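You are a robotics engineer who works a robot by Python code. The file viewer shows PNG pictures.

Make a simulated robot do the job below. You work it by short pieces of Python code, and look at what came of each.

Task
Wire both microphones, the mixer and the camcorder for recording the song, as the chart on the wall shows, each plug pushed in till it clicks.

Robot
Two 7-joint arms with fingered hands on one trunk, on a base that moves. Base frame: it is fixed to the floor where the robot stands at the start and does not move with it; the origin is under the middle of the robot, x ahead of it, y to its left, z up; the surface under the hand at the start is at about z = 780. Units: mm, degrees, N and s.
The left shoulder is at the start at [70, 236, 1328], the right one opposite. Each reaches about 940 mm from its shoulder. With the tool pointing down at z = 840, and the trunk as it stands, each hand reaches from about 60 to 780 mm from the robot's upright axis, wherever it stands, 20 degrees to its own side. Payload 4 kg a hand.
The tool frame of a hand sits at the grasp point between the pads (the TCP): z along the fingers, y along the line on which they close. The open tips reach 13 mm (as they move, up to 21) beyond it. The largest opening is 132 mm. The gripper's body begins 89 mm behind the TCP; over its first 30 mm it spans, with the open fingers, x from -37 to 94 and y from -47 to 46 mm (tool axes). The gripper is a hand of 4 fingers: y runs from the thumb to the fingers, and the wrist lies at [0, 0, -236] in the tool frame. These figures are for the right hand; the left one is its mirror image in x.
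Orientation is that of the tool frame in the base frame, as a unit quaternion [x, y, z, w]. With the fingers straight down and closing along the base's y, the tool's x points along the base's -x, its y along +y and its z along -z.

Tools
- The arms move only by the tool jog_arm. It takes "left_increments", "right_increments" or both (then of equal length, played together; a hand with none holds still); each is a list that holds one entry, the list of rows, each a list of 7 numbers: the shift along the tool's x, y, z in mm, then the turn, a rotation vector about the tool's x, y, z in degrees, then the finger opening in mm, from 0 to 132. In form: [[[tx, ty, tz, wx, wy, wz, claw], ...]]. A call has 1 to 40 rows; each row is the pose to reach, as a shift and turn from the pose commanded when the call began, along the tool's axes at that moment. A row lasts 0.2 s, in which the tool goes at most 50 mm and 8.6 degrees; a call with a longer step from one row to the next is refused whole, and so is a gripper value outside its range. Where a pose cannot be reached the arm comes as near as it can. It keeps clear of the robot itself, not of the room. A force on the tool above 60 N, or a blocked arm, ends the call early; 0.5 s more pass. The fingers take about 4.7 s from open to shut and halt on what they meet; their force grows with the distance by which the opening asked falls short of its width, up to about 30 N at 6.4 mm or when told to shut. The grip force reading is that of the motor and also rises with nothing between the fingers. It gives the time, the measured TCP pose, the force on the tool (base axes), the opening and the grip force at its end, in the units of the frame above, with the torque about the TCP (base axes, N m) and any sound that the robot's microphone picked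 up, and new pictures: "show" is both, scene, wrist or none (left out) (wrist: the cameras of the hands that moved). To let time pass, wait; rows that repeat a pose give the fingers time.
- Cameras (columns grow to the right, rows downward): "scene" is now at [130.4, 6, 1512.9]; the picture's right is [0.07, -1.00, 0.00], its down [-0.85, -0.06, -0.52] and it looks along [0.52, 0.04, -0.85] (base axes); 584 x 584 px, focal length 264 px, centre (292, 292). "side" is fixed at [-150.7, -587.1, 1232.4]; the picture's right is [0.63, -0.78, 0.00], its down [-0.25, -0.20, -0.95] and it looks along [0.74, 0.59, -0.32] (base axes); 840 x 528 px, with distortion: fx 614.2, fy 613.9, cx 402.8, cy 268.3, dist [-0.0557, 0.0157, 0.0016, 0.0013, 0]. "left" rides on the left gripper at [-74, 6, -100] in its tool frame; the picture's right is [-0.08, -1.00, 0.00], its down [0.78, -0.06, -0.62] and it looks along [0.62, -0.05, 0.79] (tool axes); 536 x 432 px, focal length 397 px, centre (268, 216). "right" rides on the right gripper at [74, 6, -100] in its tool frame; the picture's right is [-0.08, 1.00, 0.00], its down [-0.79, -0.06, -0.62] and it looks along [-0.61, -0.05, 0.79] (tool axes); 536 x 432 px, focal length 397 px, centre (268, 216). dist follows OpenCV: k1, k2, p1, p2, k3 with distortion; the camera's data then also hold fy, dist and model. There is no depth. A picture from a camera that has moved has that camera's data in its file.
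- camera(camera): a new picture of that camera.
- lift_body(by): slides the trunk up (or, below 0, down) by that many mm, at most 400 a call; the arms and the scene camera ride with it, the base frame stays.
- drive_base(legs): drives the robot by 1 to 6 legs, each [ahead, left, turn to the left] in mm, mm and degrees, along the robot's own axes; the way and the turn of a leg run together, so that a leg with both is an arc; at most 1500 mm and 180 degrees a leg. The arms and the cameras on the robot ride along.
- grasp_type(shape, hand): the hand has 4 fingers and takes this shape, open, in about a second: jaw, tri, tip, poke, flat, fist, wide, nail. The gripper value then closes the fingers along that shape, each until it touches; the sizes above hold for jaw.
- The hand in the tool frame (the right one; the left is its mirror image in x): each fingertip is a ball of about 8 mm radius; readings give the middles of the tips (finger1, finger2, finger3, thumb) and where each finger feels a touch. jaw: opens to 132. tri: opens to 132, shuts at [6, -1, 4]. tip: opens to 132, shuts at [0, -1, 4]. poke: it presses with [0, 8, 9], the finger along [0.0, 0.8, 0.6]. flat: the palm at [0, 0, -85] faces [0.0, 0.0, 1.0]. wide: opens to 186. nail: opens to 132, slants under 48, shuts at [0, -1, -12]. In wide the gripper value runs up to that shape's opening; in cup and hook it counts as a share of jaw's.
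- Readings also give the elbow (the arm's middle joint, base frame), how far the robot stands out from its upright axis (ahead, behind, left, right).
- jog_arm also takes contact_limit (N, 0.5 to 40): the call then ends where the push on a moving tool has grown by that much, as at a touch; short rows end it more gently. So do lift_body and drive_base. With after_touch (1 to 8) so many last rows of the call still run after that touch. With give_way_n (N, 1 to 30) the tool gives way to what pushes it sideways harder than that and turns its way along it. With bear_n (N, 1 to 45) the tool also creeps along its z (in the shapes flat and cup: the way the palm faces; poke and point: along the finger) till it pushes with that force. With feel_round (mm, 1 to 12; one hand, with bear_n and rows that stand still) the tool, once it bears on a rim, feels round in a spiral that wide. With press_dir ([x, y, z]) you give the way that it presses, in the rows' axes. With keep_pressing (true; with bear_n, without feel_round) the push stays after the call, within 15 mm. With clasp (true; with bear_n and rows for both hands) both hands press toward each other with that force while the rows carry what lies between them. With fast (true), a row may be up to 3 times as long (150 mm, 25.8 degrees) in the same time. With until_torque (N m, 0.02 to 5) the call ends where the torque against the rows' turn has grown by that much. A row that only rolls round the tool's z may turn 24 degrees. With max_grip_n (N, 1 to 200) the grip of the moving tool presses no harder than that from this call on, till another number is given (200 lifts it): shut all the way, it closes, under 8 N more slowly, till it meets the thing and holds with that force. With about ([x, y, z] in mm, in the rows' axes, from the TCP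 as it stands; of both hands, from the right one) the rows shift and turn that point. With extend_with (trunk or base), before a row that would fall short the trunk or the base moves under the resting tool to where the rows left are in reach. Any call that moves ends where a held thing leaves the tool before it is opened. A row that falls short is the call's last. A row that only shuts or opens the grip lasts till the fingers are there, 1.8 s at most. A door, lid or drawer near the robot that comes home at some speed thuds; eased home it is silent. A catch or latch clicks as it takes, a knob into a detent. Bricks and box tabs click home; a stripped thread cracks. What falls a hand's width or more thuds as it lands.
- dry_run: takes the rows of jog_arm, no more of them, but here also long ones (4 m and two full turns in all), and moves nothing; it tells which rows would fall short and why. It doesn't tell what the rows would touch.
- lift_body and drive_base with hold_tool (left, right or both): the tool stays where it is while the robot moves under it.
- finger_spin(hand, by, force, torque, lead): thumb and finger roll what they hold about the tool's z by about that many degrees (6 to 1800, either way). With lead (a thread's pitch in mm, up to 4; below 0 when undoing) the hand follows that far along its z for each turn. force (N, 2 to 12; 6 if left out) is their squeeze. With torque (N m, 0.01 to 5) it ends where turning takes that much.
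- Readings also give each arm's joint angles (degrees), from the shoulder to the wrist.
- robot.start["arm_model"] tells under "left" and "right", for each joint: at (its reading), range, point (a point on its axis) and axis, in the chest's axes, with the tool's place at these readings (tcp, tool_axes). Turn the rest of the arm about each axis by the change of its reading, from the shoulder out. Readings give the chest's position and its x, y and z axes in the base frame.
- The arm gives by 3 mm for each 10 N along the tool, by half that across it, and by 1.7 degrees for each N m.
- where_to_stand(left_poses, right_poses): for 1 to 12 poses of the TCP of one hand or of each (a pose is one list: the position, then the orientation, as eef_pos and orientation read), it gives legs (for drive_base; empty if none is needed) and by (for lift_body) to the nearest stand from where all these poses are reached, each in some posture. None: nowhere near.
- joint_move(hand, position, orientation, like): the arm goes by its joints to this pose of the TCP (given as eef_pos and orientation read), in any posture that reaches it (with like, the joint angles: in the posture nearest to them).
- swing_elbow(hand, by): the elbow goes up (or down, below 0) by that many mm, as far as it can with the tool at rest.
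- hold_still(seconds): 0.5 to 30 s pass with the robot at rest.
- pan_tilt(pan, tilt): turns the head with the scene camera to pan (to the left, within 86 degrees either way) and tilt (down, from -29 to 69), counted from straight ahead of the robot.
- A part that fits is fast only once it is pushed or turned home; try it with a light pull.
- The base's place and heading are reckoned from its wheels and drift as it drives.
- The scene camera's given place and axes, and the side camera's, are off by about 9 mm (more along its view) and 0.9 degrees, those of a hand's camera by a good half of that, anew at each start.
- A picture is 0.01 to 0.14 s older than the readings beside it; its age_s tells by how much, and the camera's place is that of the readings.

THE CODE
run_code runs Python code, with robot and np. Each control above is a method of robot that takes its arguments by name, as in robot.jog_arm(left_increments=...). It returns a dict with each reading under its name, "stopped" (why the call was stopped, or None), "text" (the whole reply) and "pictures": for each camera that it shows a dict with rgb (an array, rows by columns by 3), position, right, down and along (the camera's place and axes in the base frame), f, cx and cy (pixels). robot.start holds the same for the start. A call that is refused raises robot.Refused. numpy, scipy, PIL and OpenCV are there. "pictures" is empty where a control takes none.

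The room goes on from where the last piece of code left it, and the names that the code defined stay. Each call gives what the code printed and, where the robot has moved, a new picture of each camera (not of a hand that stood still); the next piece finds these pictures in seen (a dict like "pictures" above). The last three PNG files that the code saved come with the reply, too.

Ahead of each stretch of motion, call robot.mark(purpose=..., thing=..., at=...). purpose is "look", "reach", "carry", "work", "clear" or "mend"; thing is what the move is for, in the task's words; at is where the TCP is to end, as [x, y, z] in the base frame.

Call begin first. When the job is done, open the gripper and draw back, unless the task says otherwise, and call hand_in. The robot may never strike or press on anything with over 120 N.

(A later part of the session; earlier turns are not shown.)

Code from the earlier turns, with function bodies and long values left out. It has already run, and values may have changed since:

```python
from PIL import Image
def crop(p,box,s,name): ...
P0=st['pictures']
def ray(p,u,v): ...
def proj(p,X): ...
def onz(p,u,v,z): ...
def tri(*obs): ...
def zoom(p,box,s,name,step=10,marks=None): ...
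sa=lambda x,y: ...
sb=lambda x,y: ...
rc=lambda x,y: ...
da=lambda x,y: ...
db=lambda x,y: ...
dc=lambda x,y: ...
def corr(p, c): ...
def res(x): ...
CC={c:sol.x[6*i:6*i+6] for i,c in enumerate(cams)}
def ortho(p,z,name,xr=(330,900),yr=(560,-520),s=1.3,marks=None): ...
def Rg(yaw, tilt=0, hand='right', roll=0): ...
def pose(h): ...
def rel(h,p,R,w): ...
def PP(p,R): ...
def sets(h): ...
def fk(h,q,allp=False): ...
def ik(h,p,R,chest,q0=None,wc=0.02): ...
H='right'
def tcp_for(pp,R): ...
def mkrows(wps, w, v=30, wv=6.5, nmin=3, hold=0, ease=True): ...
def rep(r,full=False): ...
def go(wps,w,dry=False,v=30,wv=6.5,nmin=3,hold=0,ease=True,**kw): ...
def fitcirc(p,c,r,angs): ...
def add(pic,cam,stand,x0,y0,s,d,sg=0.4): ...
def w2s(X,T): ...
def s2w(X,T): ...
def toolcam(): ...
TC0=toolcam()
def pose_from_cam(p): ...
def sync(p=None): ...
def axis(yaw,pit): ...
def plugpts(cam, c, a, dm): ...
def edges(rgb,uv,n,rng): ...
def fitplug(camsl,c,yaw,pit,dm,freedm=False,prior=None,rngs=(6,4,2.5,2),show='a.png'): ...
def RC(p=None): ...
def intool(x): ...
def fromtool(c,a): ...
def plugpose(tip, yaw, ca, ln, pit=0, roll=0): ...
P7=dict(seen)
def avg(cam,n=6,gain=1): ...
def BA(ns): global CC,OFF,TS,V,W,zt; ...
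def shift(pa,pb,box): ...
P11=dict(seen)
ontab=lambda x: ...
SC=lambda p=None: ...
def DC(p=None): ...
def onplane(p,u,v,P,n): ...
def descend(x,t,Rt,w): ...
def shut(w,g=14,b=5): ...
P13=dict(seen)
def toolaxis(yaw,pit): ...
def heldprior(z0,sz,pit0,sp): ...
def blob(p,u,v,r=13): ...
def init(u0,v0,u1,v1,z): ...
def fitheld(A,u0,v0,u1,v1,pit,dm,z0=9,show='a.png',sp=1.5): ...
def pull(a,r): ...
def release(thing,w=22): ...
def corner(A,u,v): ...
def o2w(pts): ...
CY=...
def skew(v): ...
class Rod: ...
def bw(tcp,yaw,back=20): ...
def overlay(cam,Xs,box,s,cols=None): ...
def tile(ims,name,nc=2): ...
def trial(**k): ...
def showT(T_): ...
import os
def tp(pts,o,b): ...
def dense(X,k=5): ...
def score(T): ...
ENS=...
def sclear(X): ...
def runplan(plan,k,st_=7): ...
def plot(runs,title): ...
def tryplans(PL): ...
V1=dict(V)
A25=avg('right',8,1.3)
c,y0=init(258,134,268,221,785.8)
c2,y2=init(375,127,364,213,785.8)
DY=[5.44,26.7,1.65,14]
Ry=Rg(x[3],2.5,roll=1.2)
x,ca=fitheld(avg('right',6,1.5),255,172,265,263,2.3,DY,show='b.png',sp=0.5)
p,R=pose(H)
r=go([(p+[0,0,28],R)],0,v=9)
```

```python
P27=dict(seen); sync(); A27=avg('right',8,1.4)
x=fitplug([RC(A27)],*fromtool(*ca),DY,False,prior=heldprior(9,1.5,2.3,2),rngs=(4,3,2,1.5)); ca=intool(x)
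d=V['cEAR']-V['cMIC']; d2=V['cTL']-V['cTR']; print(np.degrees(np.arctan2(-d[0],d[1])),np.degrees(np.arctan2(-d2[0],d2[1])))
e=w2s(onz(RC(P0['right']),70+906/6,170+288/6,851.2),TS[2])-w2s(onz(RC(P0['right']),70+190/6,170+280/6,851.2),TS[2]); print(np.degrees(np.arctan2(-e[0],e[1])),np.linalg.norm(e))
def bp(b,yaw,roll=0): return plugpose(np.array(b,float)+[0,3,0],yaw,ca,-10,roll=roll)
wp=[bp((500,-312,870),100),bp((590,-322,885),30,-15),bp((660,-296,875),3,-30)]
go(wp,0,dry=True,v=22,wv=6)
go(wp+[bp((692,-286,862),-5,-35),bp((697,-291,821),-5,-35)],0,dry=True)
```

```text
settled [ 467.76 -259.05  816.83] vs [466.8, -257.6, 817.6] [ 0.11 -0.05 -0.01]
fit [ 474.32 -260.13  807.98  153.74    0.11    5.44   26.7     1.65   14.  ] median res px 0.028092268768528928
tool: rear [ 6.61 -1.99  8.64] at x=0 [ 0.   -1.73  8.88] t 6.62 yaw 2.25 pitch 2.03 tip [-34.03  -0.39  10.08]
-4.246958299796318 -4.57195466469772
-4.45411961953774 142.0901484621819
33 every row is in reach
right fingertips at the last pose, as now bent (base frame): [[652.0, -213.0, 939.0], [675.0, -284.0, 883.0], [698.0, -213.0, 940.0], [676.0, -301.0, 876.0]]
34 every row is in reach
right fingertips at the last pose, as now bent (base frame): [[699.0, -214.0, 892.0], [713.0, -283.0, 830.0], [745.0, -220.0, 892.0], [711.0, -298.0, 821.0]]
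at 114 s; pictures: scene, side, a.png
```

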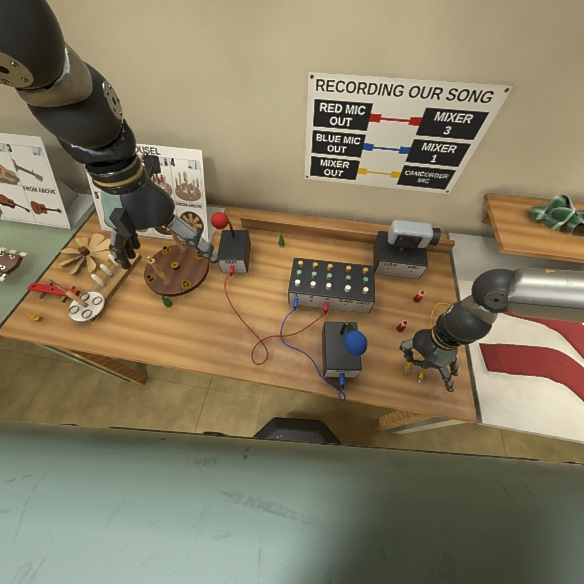

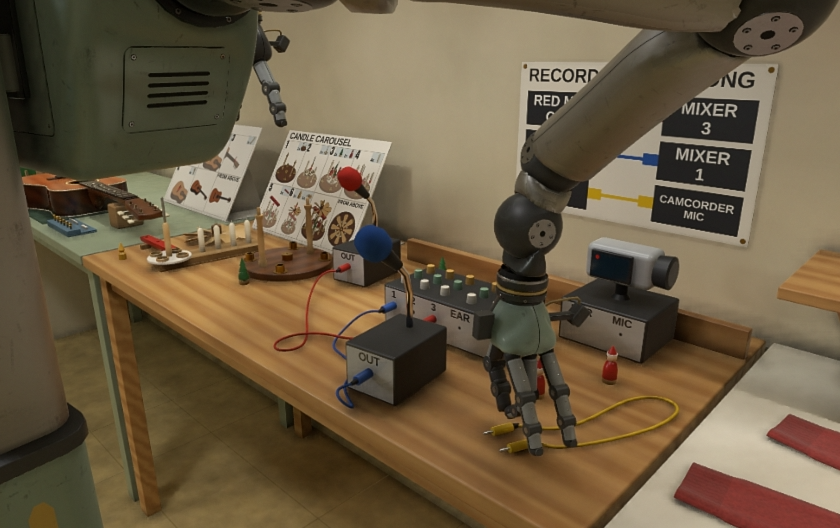

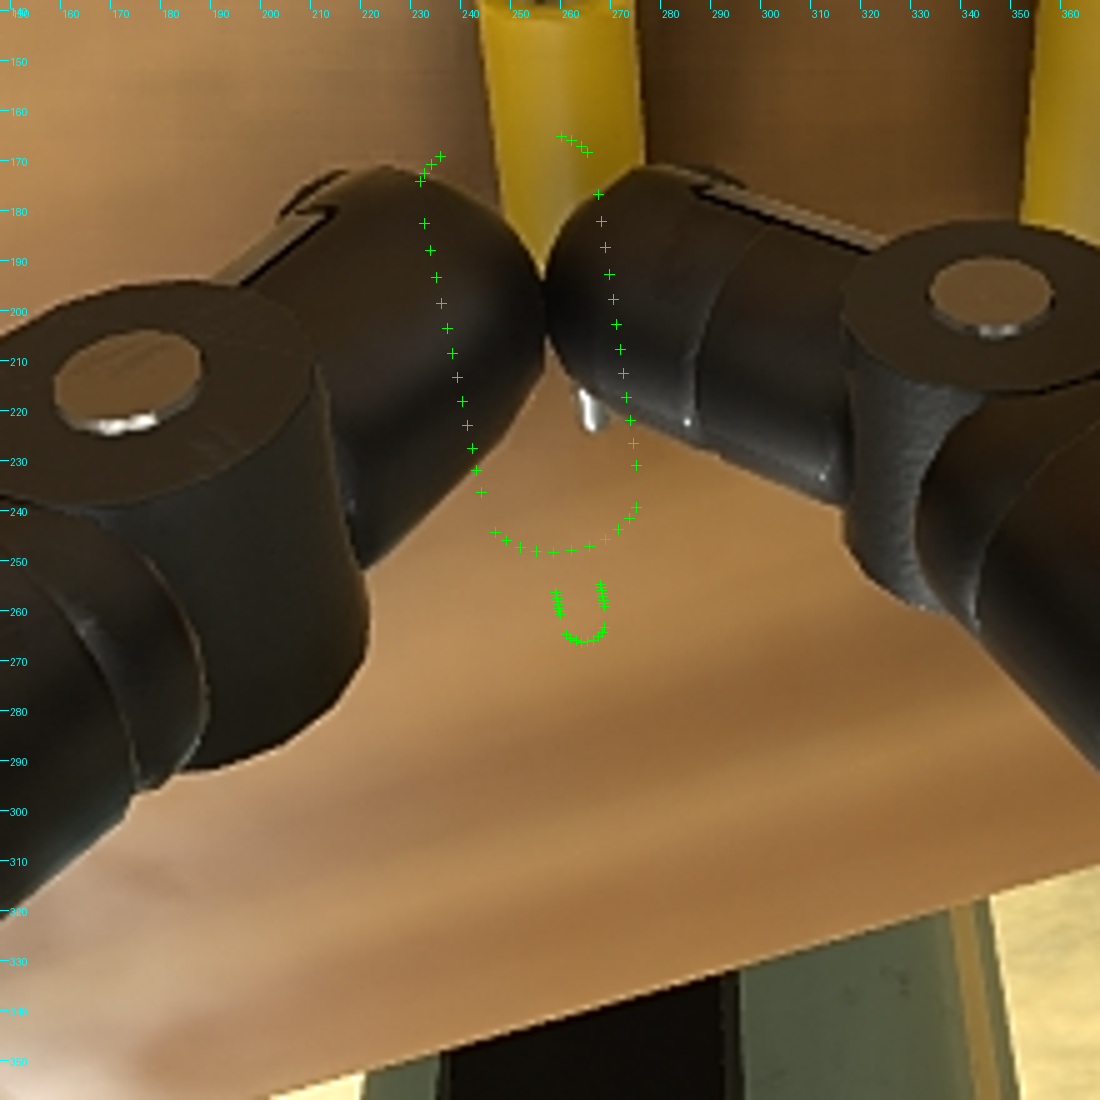

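```python
robot.mark(purpose='mend',thing='yellow plug, grip anew with the nails',at=[466,-257,780])
r=robot.grasp_type(shape='nail',hand='right'); rep(r)
r=robot.jog_arm(right_increments=[[[0,0,0,0,0,0,21]]*3]); rep(r)
```

```text
clock: 115.3
right_eef_pos: [466.5, -258.0, 817.8]
right_orientation: [0.969, -0.246, -0.018, -0.013]
right_wrist_force: [0.1, 0.1, -0.2]
right_torque: [0.04, 0.01, 0.0]
right_gripper_width: 132.0
right_grasp_force: 0.1
right_fingertips: [[22.8, 102.4, -12.0], [0.4, 69.8, 6.9], [-22.8, 101.9, -11.8], [0.3, -69.5, 7.1]]
right_joint angles: [83.4, 58.9, -123.0, 117.7, -55.1, -17.9, -97.4]
clock: 118.4
right_eef_pos: [466.5, -258.0, 817.7]
right_orientation: [0.969, -0.246, -0.018, -0.013]
right_wrist_force: [-0.2, -0.4, 0.8]
right_mean force: [-0.02, 0.17, -0.06]
right_torque: [0.0, -0.01, -0.02]
right_gripper_width: 22.6
right_grasp_force: 0.0
right_fingertips: [[22.8, 102.4, -12.0], [0.4, 19.1, -11.5], [-22.8, 101.9, -11.8], [-0.5, -21.1, -13.8]]
right_joint angles: [83.3, 58.9, -123.1, 117.7, -55.1, -17.9, -97.4]
right joints allow a turn about the tool's z of: [270.0, -80.0]
at 118 s; pictures: scene, right, side
```

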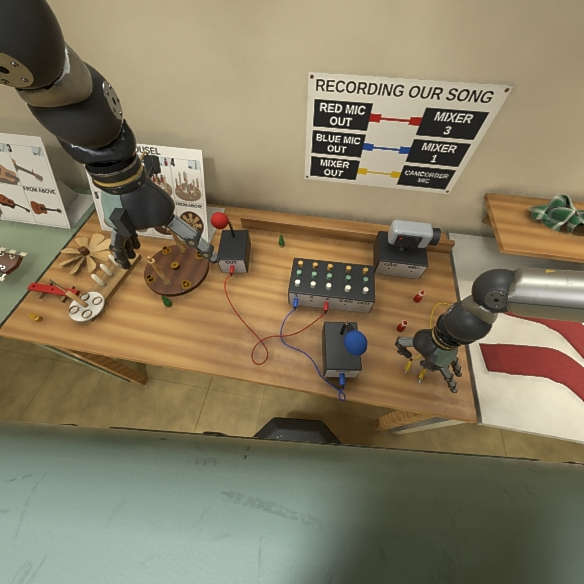

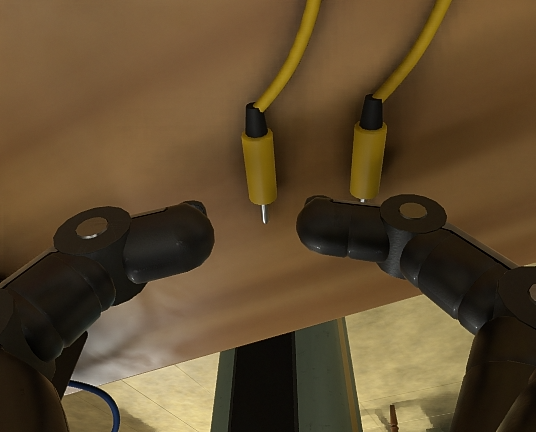

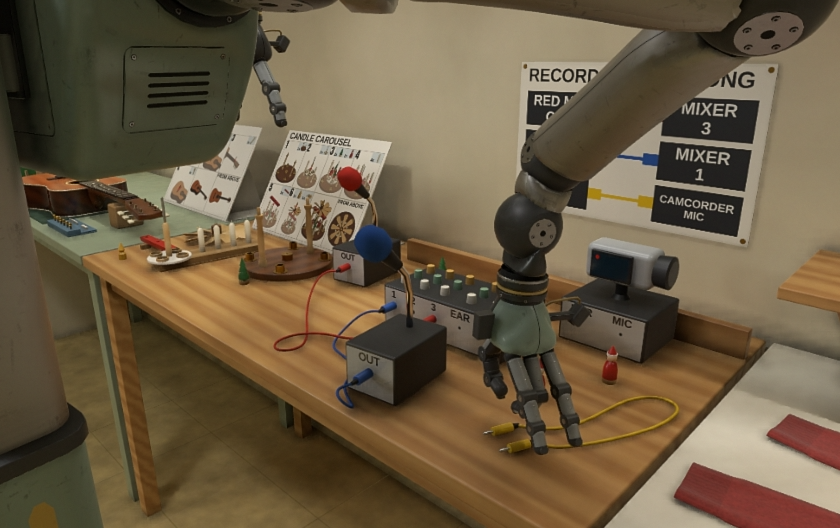

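```python
P28=dict(seen); sync(); A28=avg('right',8,1.9)
T=corr(TC0,CC['right']); ex=np.array([1,0,0.])
print('finger DIP',onplane(T,413,210.5,[10,0,0],ex),'PIP',onplane(T,545,288,[11,0,0],ex),'thumb DIP',onplane(T,92,228,[12.5,0,0],ex))
zoom(A28,(40,150,470,320),3.2,'b.png')
c,y0=init(257,136,266,222,785.8)
x=fitplug([RC(avg('right',5,1.3))],c,y0,0,DY,False,prior=ontab,rngs=(3,2,1.5,1.5),show=None); intool(x)
zoom(avg('side',5,1.5),(460,340,600,470),8,'c.png')
```

```text
settled [ 467.48 -259.46  816.9 ] vs [466.5, -258.0, 817.7] [ 0.12 -0.2   0.02]
finger DIP [ 10.    39.24 -18.72] PIP [ 11.    55.54 -45.56] thumb DIP [ 12.5  -38.51 -21.28]
fit [ 473.88 -262.19  784.97  151.18   -0.05    5.44   26.7     1.65   14.  ] median res px 0.11017937027469622
tool: rear [ 8.18 -0.02 31.64] at x=0 [ 0.   -0.07 31.97] t 8.19 yaw -0.32 pitch 2.31 tip [-32.48  -0.25  33.28]
at 118 s; pictures: b.png, c.png
```

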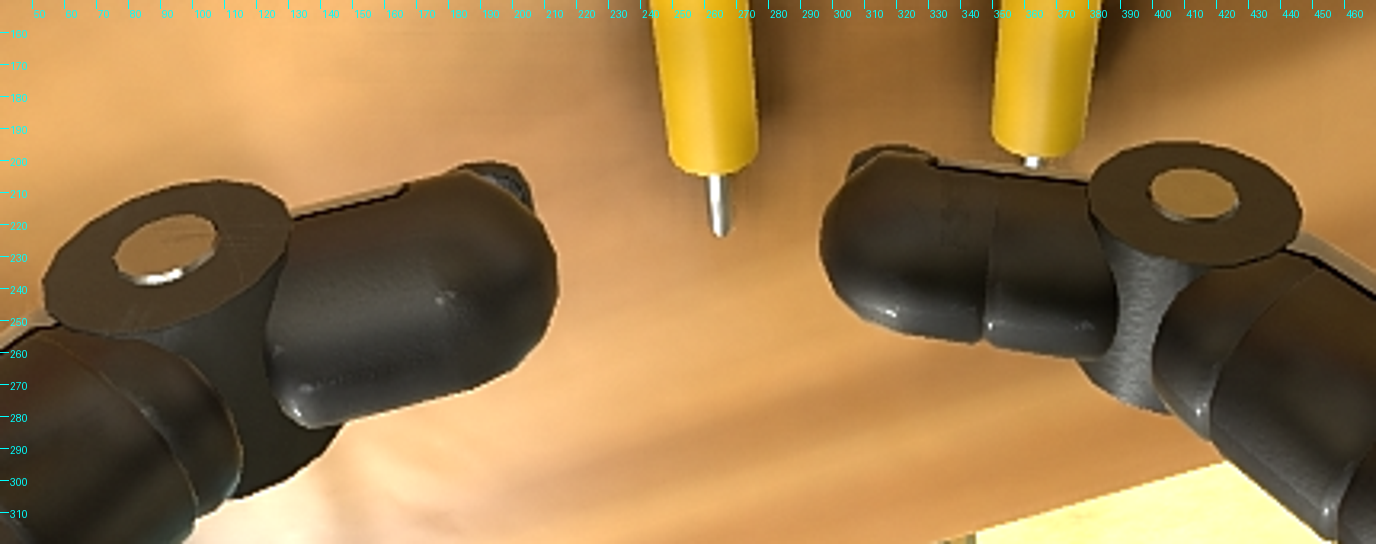

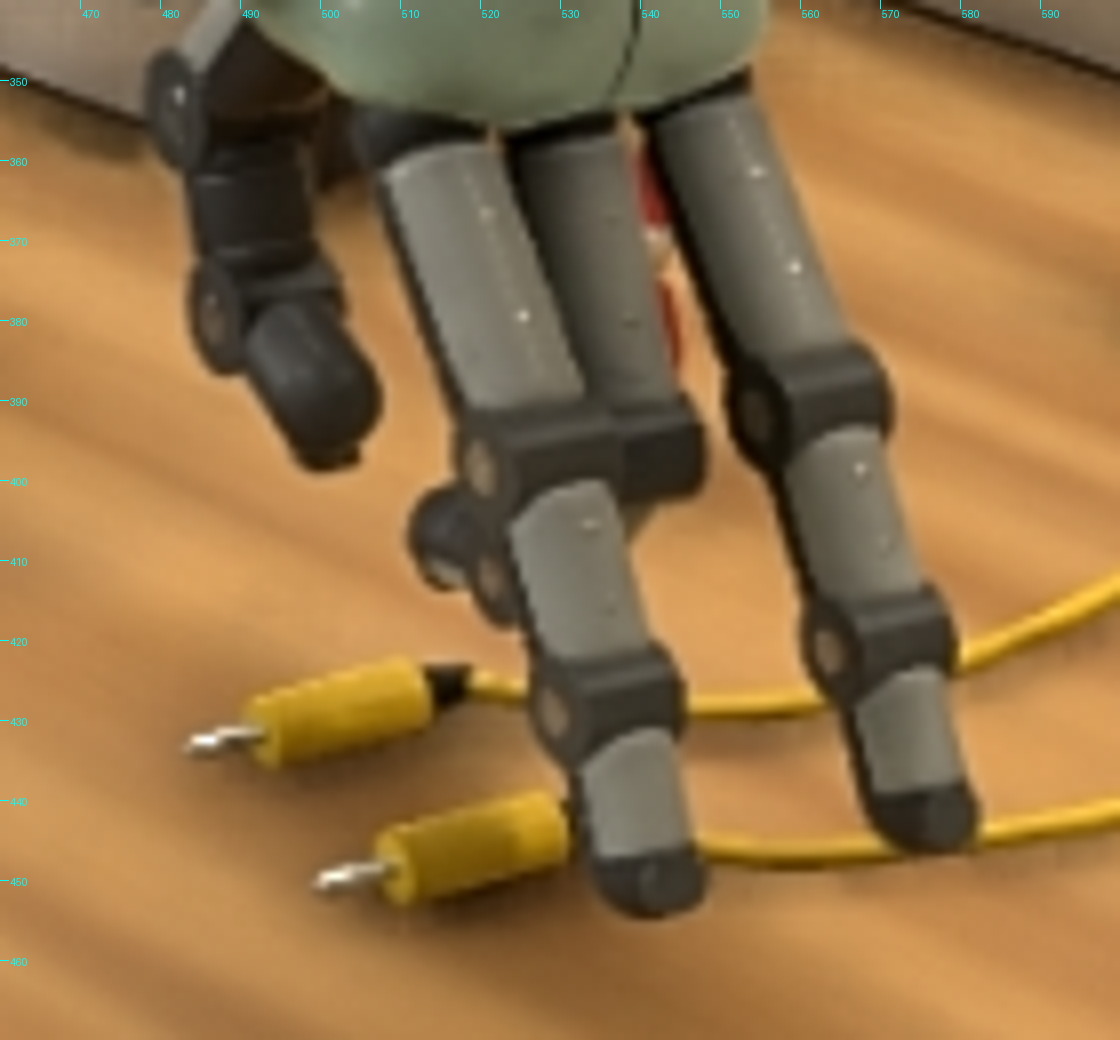

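```python
PIN=np.array([0,0.2,-9.2]); Ry=Rg(x[3],0,roll=-1); lat=axis(x[3]+90,0)
pg=x[:3]+axis(x[3],0)*8.5
r=go([(tcp_for(pg-lat*1+[0,0,16],Ry),Ry),(tcp_for(pg-lat*1.5+[0,0,6.5],Ry),Ry)],16,v=7)
```

```text
clock: 120.3
right_eef_pos: [466.7, -255.8, 782.5]
right_orientation: [0.969, -0.248, -0.002, 0.008]
right_wrist_force: [-0.1, -0.6, -1.1]
right_torque: [0.0, -0.03, -0.01]
right_gripper_width: 15.9
right_grasp_force: 0.0
right_fingertips: [[23.5, 99.9, -10.2], [0.5, 15.9, -10.7], [-23.2, 100.2, -9.5], [0.2, -18.4, -12.1]]
right_joint angles: [78.6, 54.4, -123.8, 113.9, -52.4, -22.6, -96.4]
right joints allow a turn about the tool's z of: [270.0, -80.0]
err [-0.48  0.95  0.23] [ 0.05 -0.03  0.1 ]
at 120 s; pictures: scene, right, side
```

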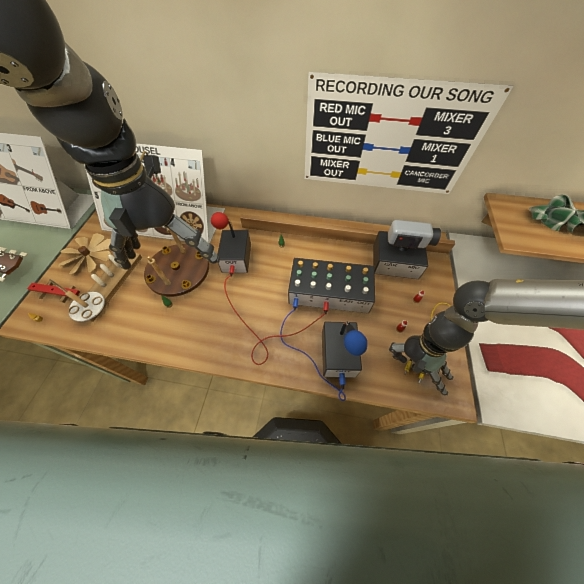

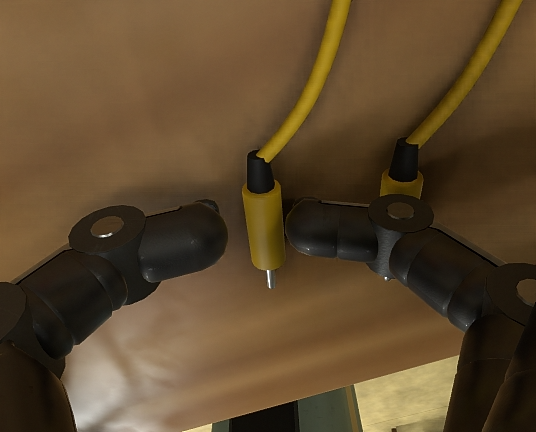

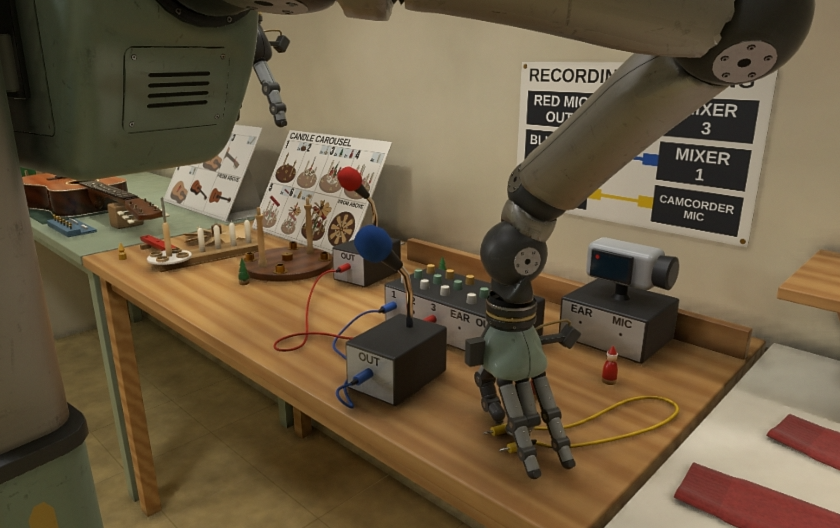

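```python
P29=dict(seen); sync(); p,R=pose(H)
r=go([(p-lat*2.5-[0,0,2.5],R),(p-lat*5.5-[0,0,5],R),(p-lat*5.5-[0,0,11],R)],17,v=2,ease=False,contact_limit=2.5)
```

```text
settled [ 466.67 -256.09  782.81] vs [466.7, -255.8, 782.5] [ 0.25 -0.25 -0.16]
clock: 121.5
right_eef_pos: [468.1, -254.9, 781.2]
right_orientation: [0.969, -0.248, -0.001, 0.008]
right_wrist_force: [0.1, 0.2, 0.6]
right_torque: [-0.03, -0.02, 0.03]
right_gripper_width: 16.7
right_grasp_force: 0.0
right_fingertips: [[23.5, 99.9, -10.2], [-0.5, 17.4, -11.2], [-23.2, 100.2, -9.5], [0.2, -18.4, -12.1]]
right_touch: [-, [-0.2, 42.0, -8.8], -, -]
right_joint angles: [78.3, 53.8, -123.6, 113.4, -52.4, -22.6, -96.2]
right joints allow a turn about the tool's z of: [270.0, -80.0]
stopped in row 4 (right hand): the force on the tool changed by as much as was asked; the commanded pose now lies on the row's line, as far along as the tool got
err [-1.22 -3.63  9.39] [-0.27  0.14  0.16]
at 122 s; pictures: scene, side
```

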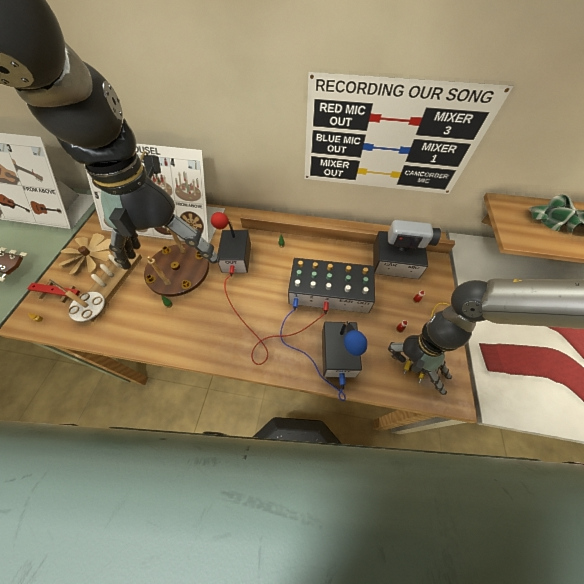

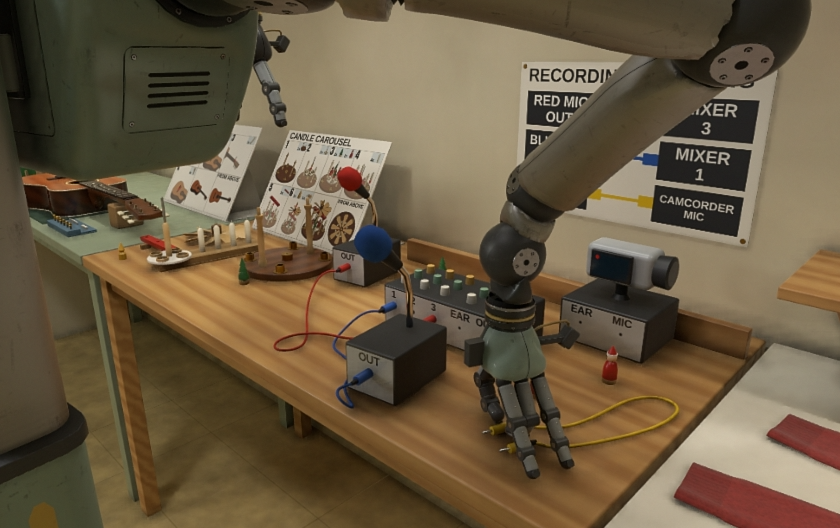

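```python
p,R=pose(H)
r=go([(p-lat*4+[0,0,0.3],R),(p-lat*7.5-[0,0,1.5],R),(p-lat*8-[0,0,9],R)],17.5,v=2,ease=False,contact_limit=3)
zoom(avg('right',6,1.7),(120,120,470,330),3.5,'a.png')
```

```text
clock: 123.6
right_eef_pos: [472.8, -245.8, 777.1]
right_orientation: [0.969, -0.249, -0.001, 0.007]
right_wrist_force: [0.1, 0.1, -0.1]
right_torque: [0.03, 0.0, 0.02]
right_gripper_width: 17.2
right_grasp_force: 0.0
right_fingertips: [[23.5, 99.9, -10.2], [-0.5, 17.4, -11.2], [-23.2, 100.2, -9.5], [0.0, -18.1, -12.7]]
right_touch: [-, -, -, [0.0, -18.1, -3.3]]
right_joint angles: [77.6, 52.3, -123.1, 112.5, -52.4, -22.5, -95.5]
right joints allow a turn about the tool's z of: [270.0, -80.0]
stopped in row 8 (right hand): the force on the tool changed by as much as was asked; the commanded pose now lies on the row's line, as far along as the tool got
err [0.84 2.09 4.9 ] [ 0.11 -0.03 -0.11]
at 124 s; pictures: scene, right, side, a.png
```

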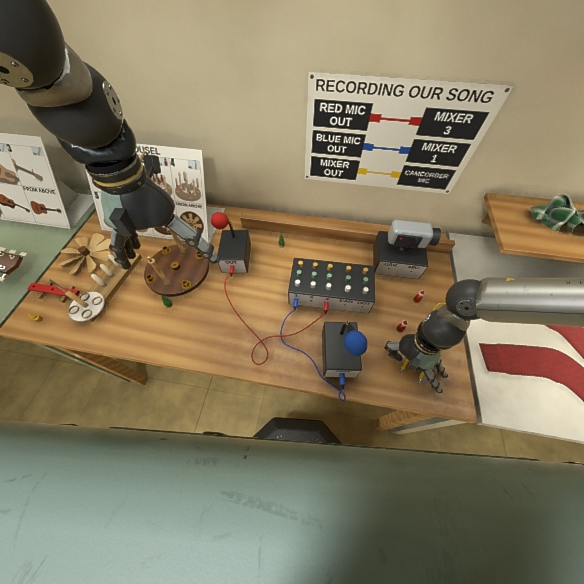

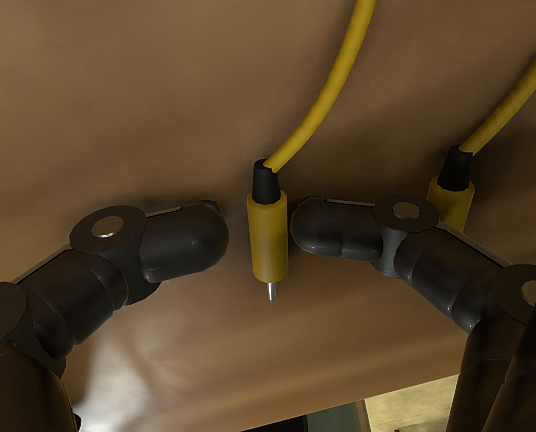

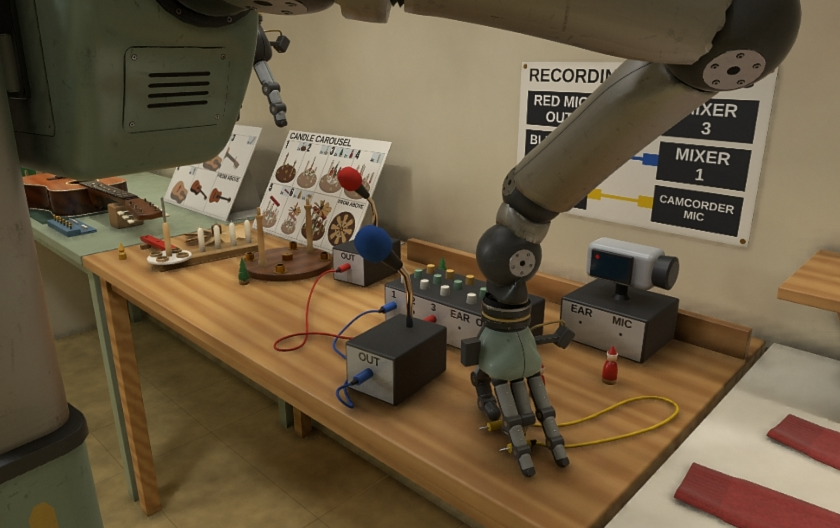

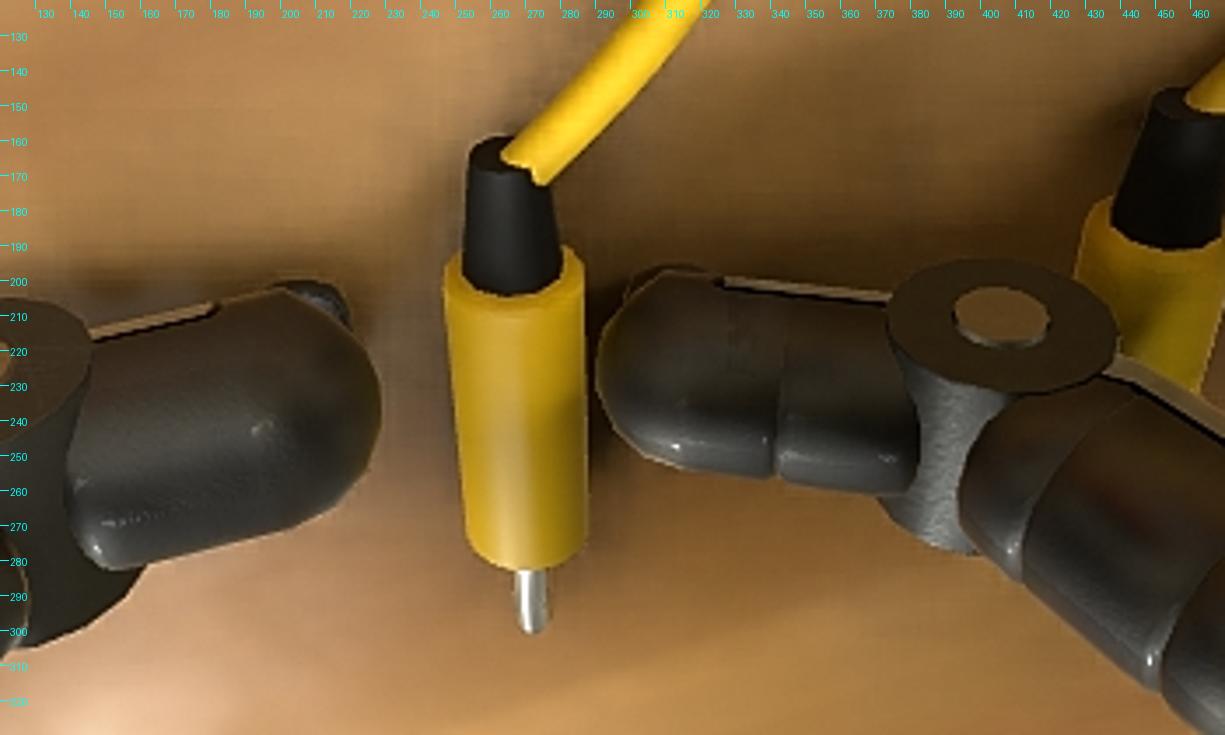

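```python
P30=dict(seen); sync()
x,ca=fitheld(avg('right',6,1.4),267,199,273,299,0,DY,z0=-8.7,show=None,sp=0.3)
r=shut(17.5,g=12,b=4)
p,R=pose(H)
if r['right_grasp_force']>4:
    robot.mark(purpose='carry',thing='yellow plug to the camcorder MIC',at=[718,-287,815])
    r=go([(p+[0,0,26],R)],0,v=8)
```

```text
settled [ 472.59 -245.71  776.54] vs [472.8, -245.8, 777.1] [ 0.11 -0.04  0.06]
fit [ 478.01 -252.66  784.55  149.26   -0.49    5.44   26.7     1.65   14.  ] median res px 0.1252983889061635
tool: rear [ 8.1   3.58 -7.95] at x=0 [ 0.    3.3  -7.89] t 8.11 yaw -1.98 pitch 0.39 tip [-32.57   2.17  -7.67]
clock: 125.3
right_eef_pos: [470.7, -245.8, 776.2]
right_orientation: [0.969, -0.248, -0.004, 0.015]
right_wrist_force: [-0.8, -1.9, 5.2]
right_mean force: [-0.28, -0.69, 2.95]
right_torque: [-0.46, 0.24, -0.06]
right_gripper_width: 6.5
right_grasp_force: 12.1
right_fingertips: [[22.7, 96.5, -7.5], [-0.5, 10.5, -12.2], [-23.4, 97.1, -6.9], [-0.4, -12.2, -13.3]]
right_touch: [[23.3, 96.5, -0.5], [-0.4, 5.7, -9.0], [-22.4, 95.8, -1.9], [-0.5, -6.0, -11.8]]
right_joint angles: [77.6, 51.4, -123.1, 112.0, -53.5, -22.4, -94.6]
right joints allow a turn about the tool's z of: [270.0, -80.0]
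clock: 126.7
right_eef_pos: [471.8, -245.3, 801.7]
right_orientation: [0.968, -0.25, -0.002, 0.009]
right_wrist_force: [-0.6, -0.3, -0.7]
right_torque: [-0.03, 0.0, 0.0]
right_gripper_width: 5.4
right_grasp_force: 11.8
right_fingertips: [[23.1, 83.7, 2.2], [0.0, 10.4, -11.2], [-22.9, 78.0, 3.4], [-0.4, -11.3, -12.5]]
right_touch: [-, [-0.3, 4.7, -9.2], -, [0.0, -5.2, -10.6]]
right_joint angles: [80.2, 53.8, -122.0, 116.0, -56.2, -21.9, -93.0]
right joints allow a turn about the tool's z of: [270.0, -80.0]
err [ 1.1  0.5 -0.5] [ 0.61 -0.4  -0.25]
at 127 s; pictures: scene, right, side
```

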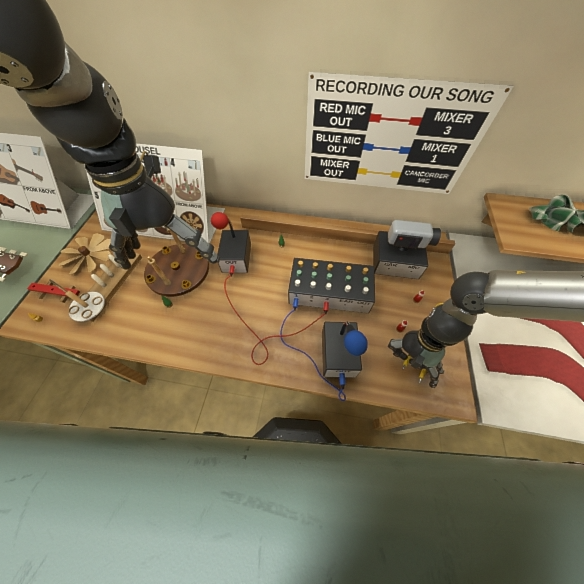

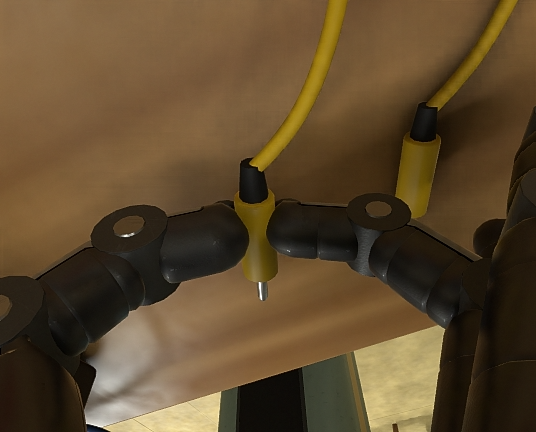

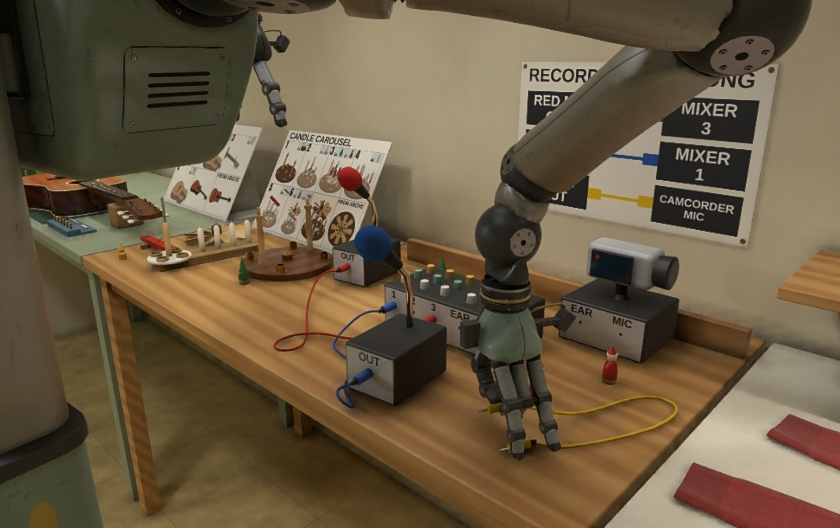

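```python
P31=dict(seen); sync(); A31=avg('right',8,1.4)
x,ca=fitheld(A31,254,197,264,299,0,DY,z0=-8.7,sp=1.5)
def tw(pic,pts):
    p,R=pose_from_cam(pic['right']); return p+R.apply(np.array(pts,float))
g=[(xx,0,zz) for xx in(-40,-50,-60) for zz in(-100,-120,-140)]
ims=[]
for pic,cam,half in((P31,DC(P31['side']),40),(P11,SC(P11['scene']),25),(P7,DC(P7['side']),40),(P13,DC(P13['side']),40)):
    uv=proj(cam,tw(pic,g)); m=uv.mean(0).astype(int); zoom(cam,(m[0]-half,m[1]-half,m[0]+half,m[1]+half),300/half,'t.png',marks=uv); ims.append(Image.open('t.png').copy())
os.remove('t.png'); tile(ims,'b.png')
ac=axis(-4.4,0); lc=axis(85.6,0)
X,e=tri((RC(P0['right']),70+75/6,170+750/6),(corr(P0['side'],CC['side']),550+862/7,225+338/7)); X=w2s(X,TS[2]); print('lens end',X,e,(X-V['cMIC'])@ac,(X-V['cMIC'])@lc)
```

```text
settled [ 469.05 -245.45  801.69] vs [471.8, -245.3, 801.7] [ 0.06 -0.01  0.03]
fit [ 476.76 -249.77  810.04  149.91   -0.66    5.44   26.7     1.65   14.  ] median res px 0.11515778581547848
tool: rear [ 8.84  0.2  -8.34] at x=0 [ 0.    0.02 -8.25] t 8.84 yaw -1.16 pitch 0.62 tip [-31.85  -0.63  -7.9 ]
lens end [ 811.74 -344.57  920.59] [1.4, 1.4] 58.98689957758803 -47.8704971490239
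at 127 s; pictures: a.png, b.png
```

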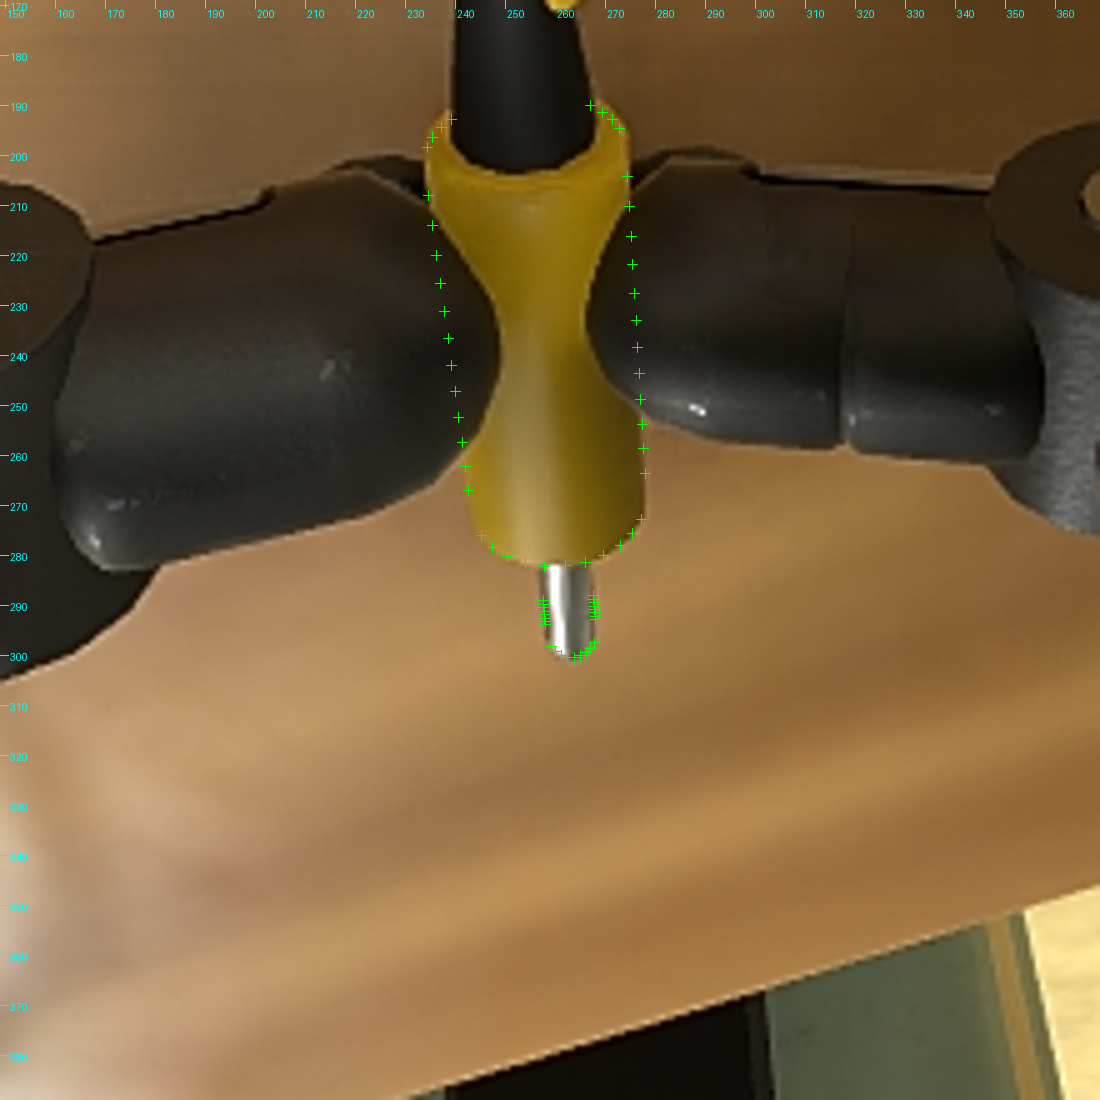

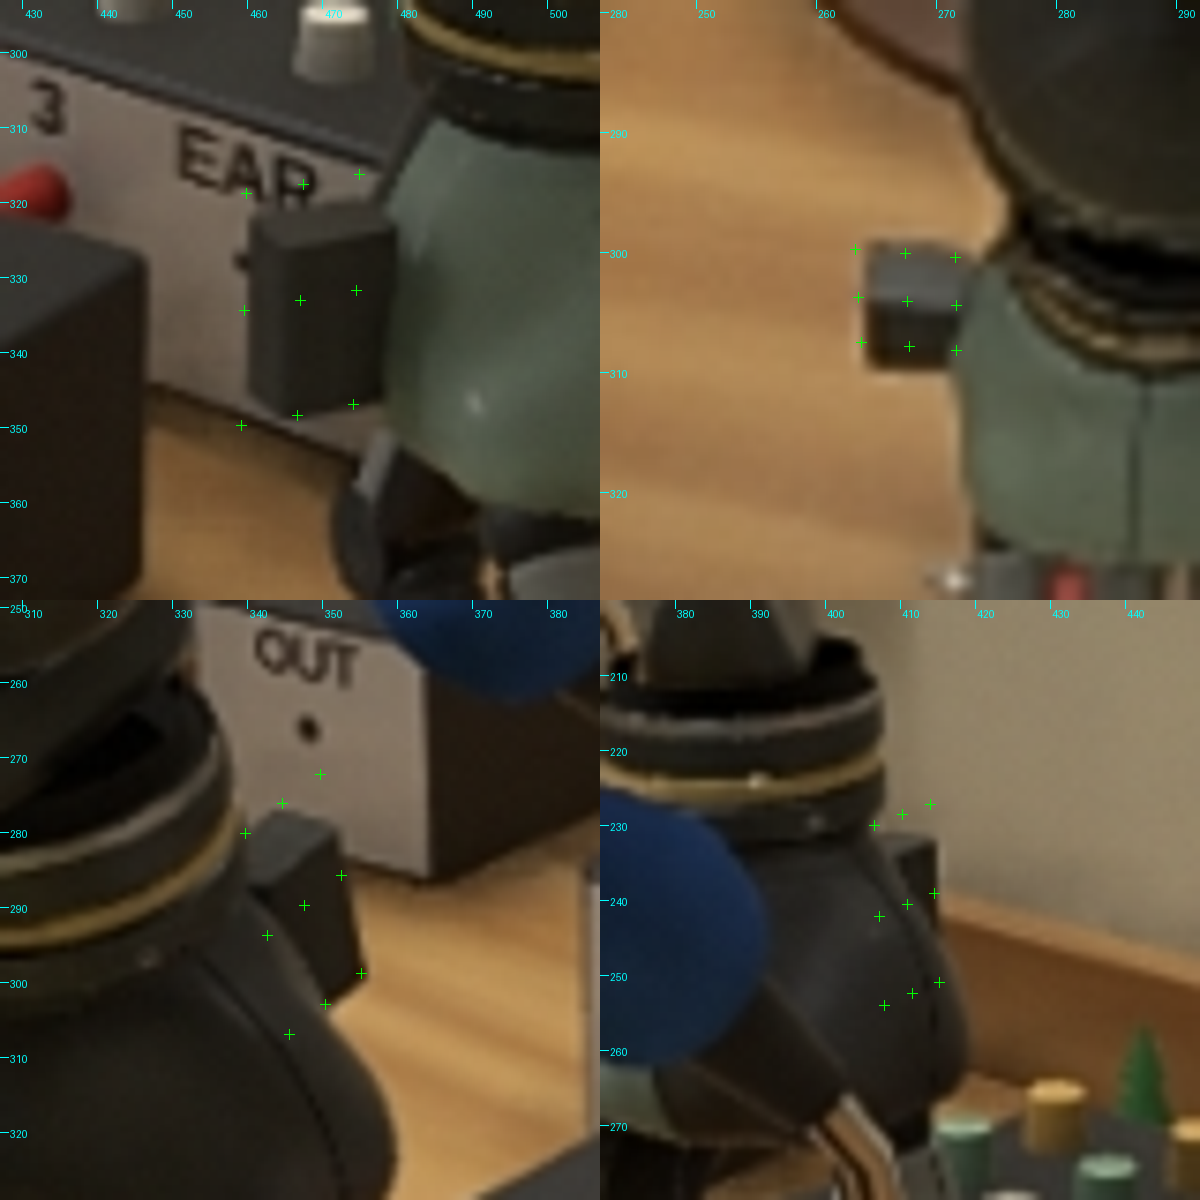

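```python
SAN=[V1['S1'],V1['S2']]
CM=[((690,-286,878),-4,-45),((693,-290,823),-4.5,-47),((719,-293,821),-4.5,-47)]
MO=[((545,-150,826),-3,-45),((557,-130,821),-3,-47),((579,-131,821),-3,-47)]
toM2=[((430,-290,830),100),((440,-225,850),35,-10),((500,-180,845),5,-25)]+MO
s0=[((485,-258,810),150)]
tryplans({'a':[(0,s0+[((500,-310,870),100),((590,-320,890),30,-15)]+CM),(1,toM2)],
'b':[(0,s0+[((510,-325,870),105),((600,-330,890),35,-15)]+CM),(1,toM2)],
'c':[(0,s0+[((520,-320,880),110),((620,-315,885),35,-15)]+CM),(1,toM2)]})
wp=[bp((505,-315,872),102),bp((595,-322,890),32,-15),bp((662,-297,882),5,-35)]
go(wp,0,dry=True,v=22,wv=6)
go(wp+[bp(*c) for c in CM],0,dry=True,v=45,wv=8)
```

```text
a
    [26. 18.] [51. 24.] [64. 24.]
    [27. 18.] [51. 23.] [66. 23.]
    [41. 18.] [54. 22.] [54. 23.]
    [50. 18.] [45. 21.] [45. 28.]
    [41. 18.] [30. 31.] [30. 32.]
b
    [33. 18.] [55. 20.] [61. 20.]
    [34. 18.] [55. 21.] [65. 21.]
    [44. 18.] [54. 22.] [55. 23.]
    [51. 18.] [45. 21.] [45. 28.]
    [43. 18.] [29. 31.] [29. 32.]
c
    [34. 18.] [56. 19.] [60. 19.]
    [35. 18.] [56. 20.] [65. 20.]
    [44. 18.] [54. 22.] [55. 23.]
    [51. 18.] [45. 21.] [45. 28.]
    [43. 18.] [29. 31.] [29. 31.]
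32 every row is in reach
right fingertips at the last pose, as now bent (base frame): [[652.0, -220.0, 921.0], [682.0, -286.0, 890.0], [698.0, -220.0, 918.0], [684.0, -305.0, 879.0]]
29 every row is in reach
right fingertips at the last pose, as now bent (base frame): [[720.0, -225.0, 875.0], [740.0, -286.0, 830.0], [766.0, -232.0, 871.0], [739.0, -303.0, 815.0]]
at 127 s; pictures: scene, side, a.png
```

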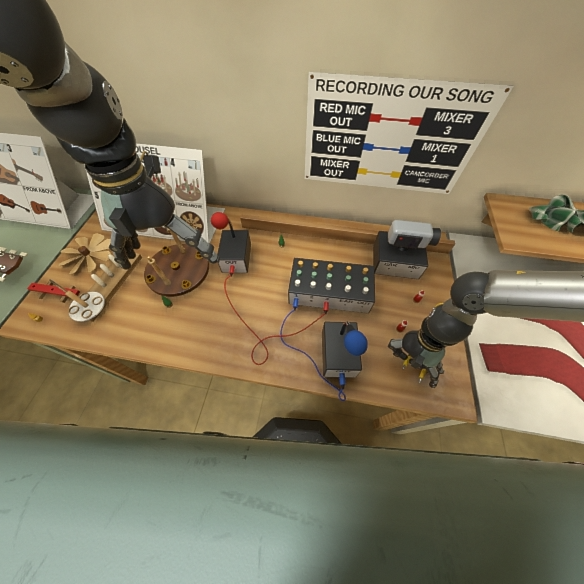

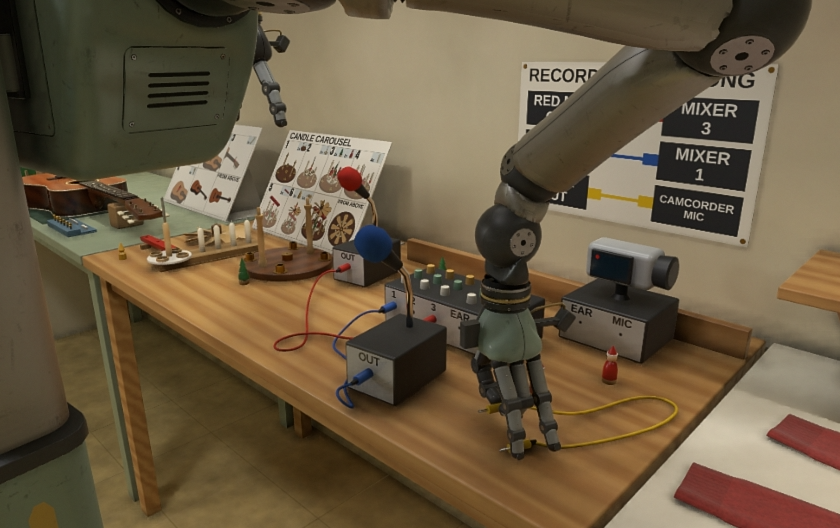

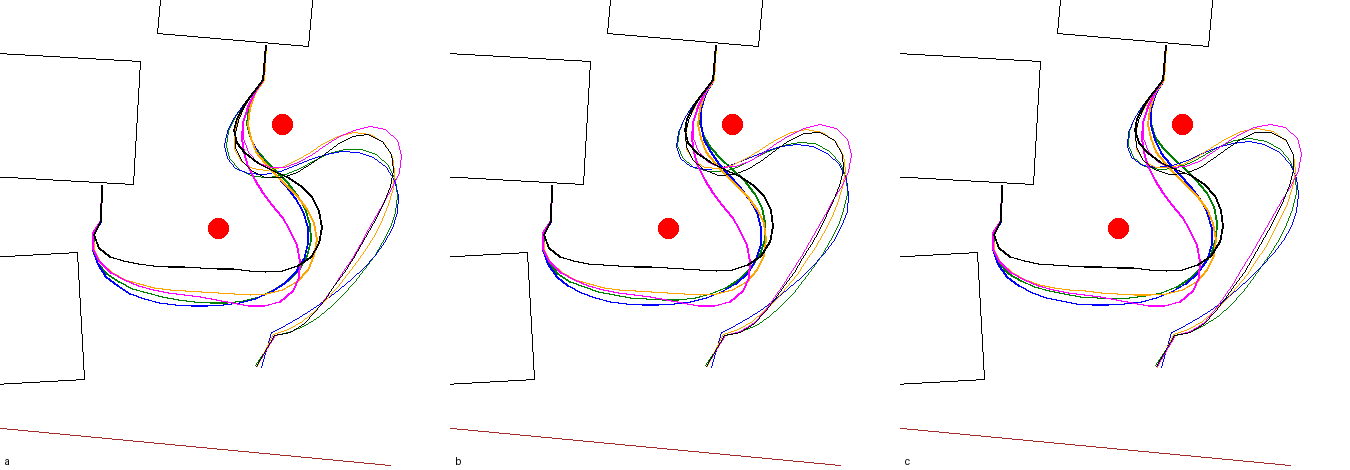

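```python
p,R=pose(H)
wp=[(p+[3,-5,18],R),bp((502,-312,872),102),bp((592,-320,890),31,-15)]
r=go(wp,0,v=22,wv=6.2)
def nowcable(k,w):
    r=Rod(CY,150,149,pl=36,**k); [r.step() for i in range(3)]; r.move(0,s0+w,7); return r.X()+[0,3,0]
Xs=[nowcable(k,[((502,-312,872),102),((592,-320,890),31,-15)]) for k in ENS]
q=robot.camera(camera='scene')['pictures']['scene']; q2=robot.camera(camera='side')['pictures']['side']
tile([overlay(SC(q),Xs,(360,260,490,390),5),overlay(DC(q2),Xs,(480,270,700,470),3.3)],'a.png')
```

```text
clock: 132.1
right_eef_pos: [610.9, -305.9, 880.8]
right_orientation: [-0.277, 0.952, 0.129, -0.029]
right_wrist_force: [0.4, -0.1, 0.0]
right_torque: [0.04, -0.02, 0.0]
right_gripper_width: 5.4
right_grasp_force: 11.9
right_fingertips: [[23.1, 83.7, 2.2], [0.0, 10.4, -11.2], [-22.9, 78.0, 3.4], [-0.4, -11.3, -12.5]]
right_touch: [-, [-0.4, 4.9, -9.4], -, [-0.7, -4.6, -11.1]]
right_joint angles: [83.4, 55.1, -105.5, 84.5, -68.3, 13.2, -2.0]
right joints allow a turn about the tool's z of: [180.0, -180.0]
err [ 3.77 -0.47 -1.23] [0.16 0.06 0.36]
at 132 s; pictures: scene, right, side, a.png
```

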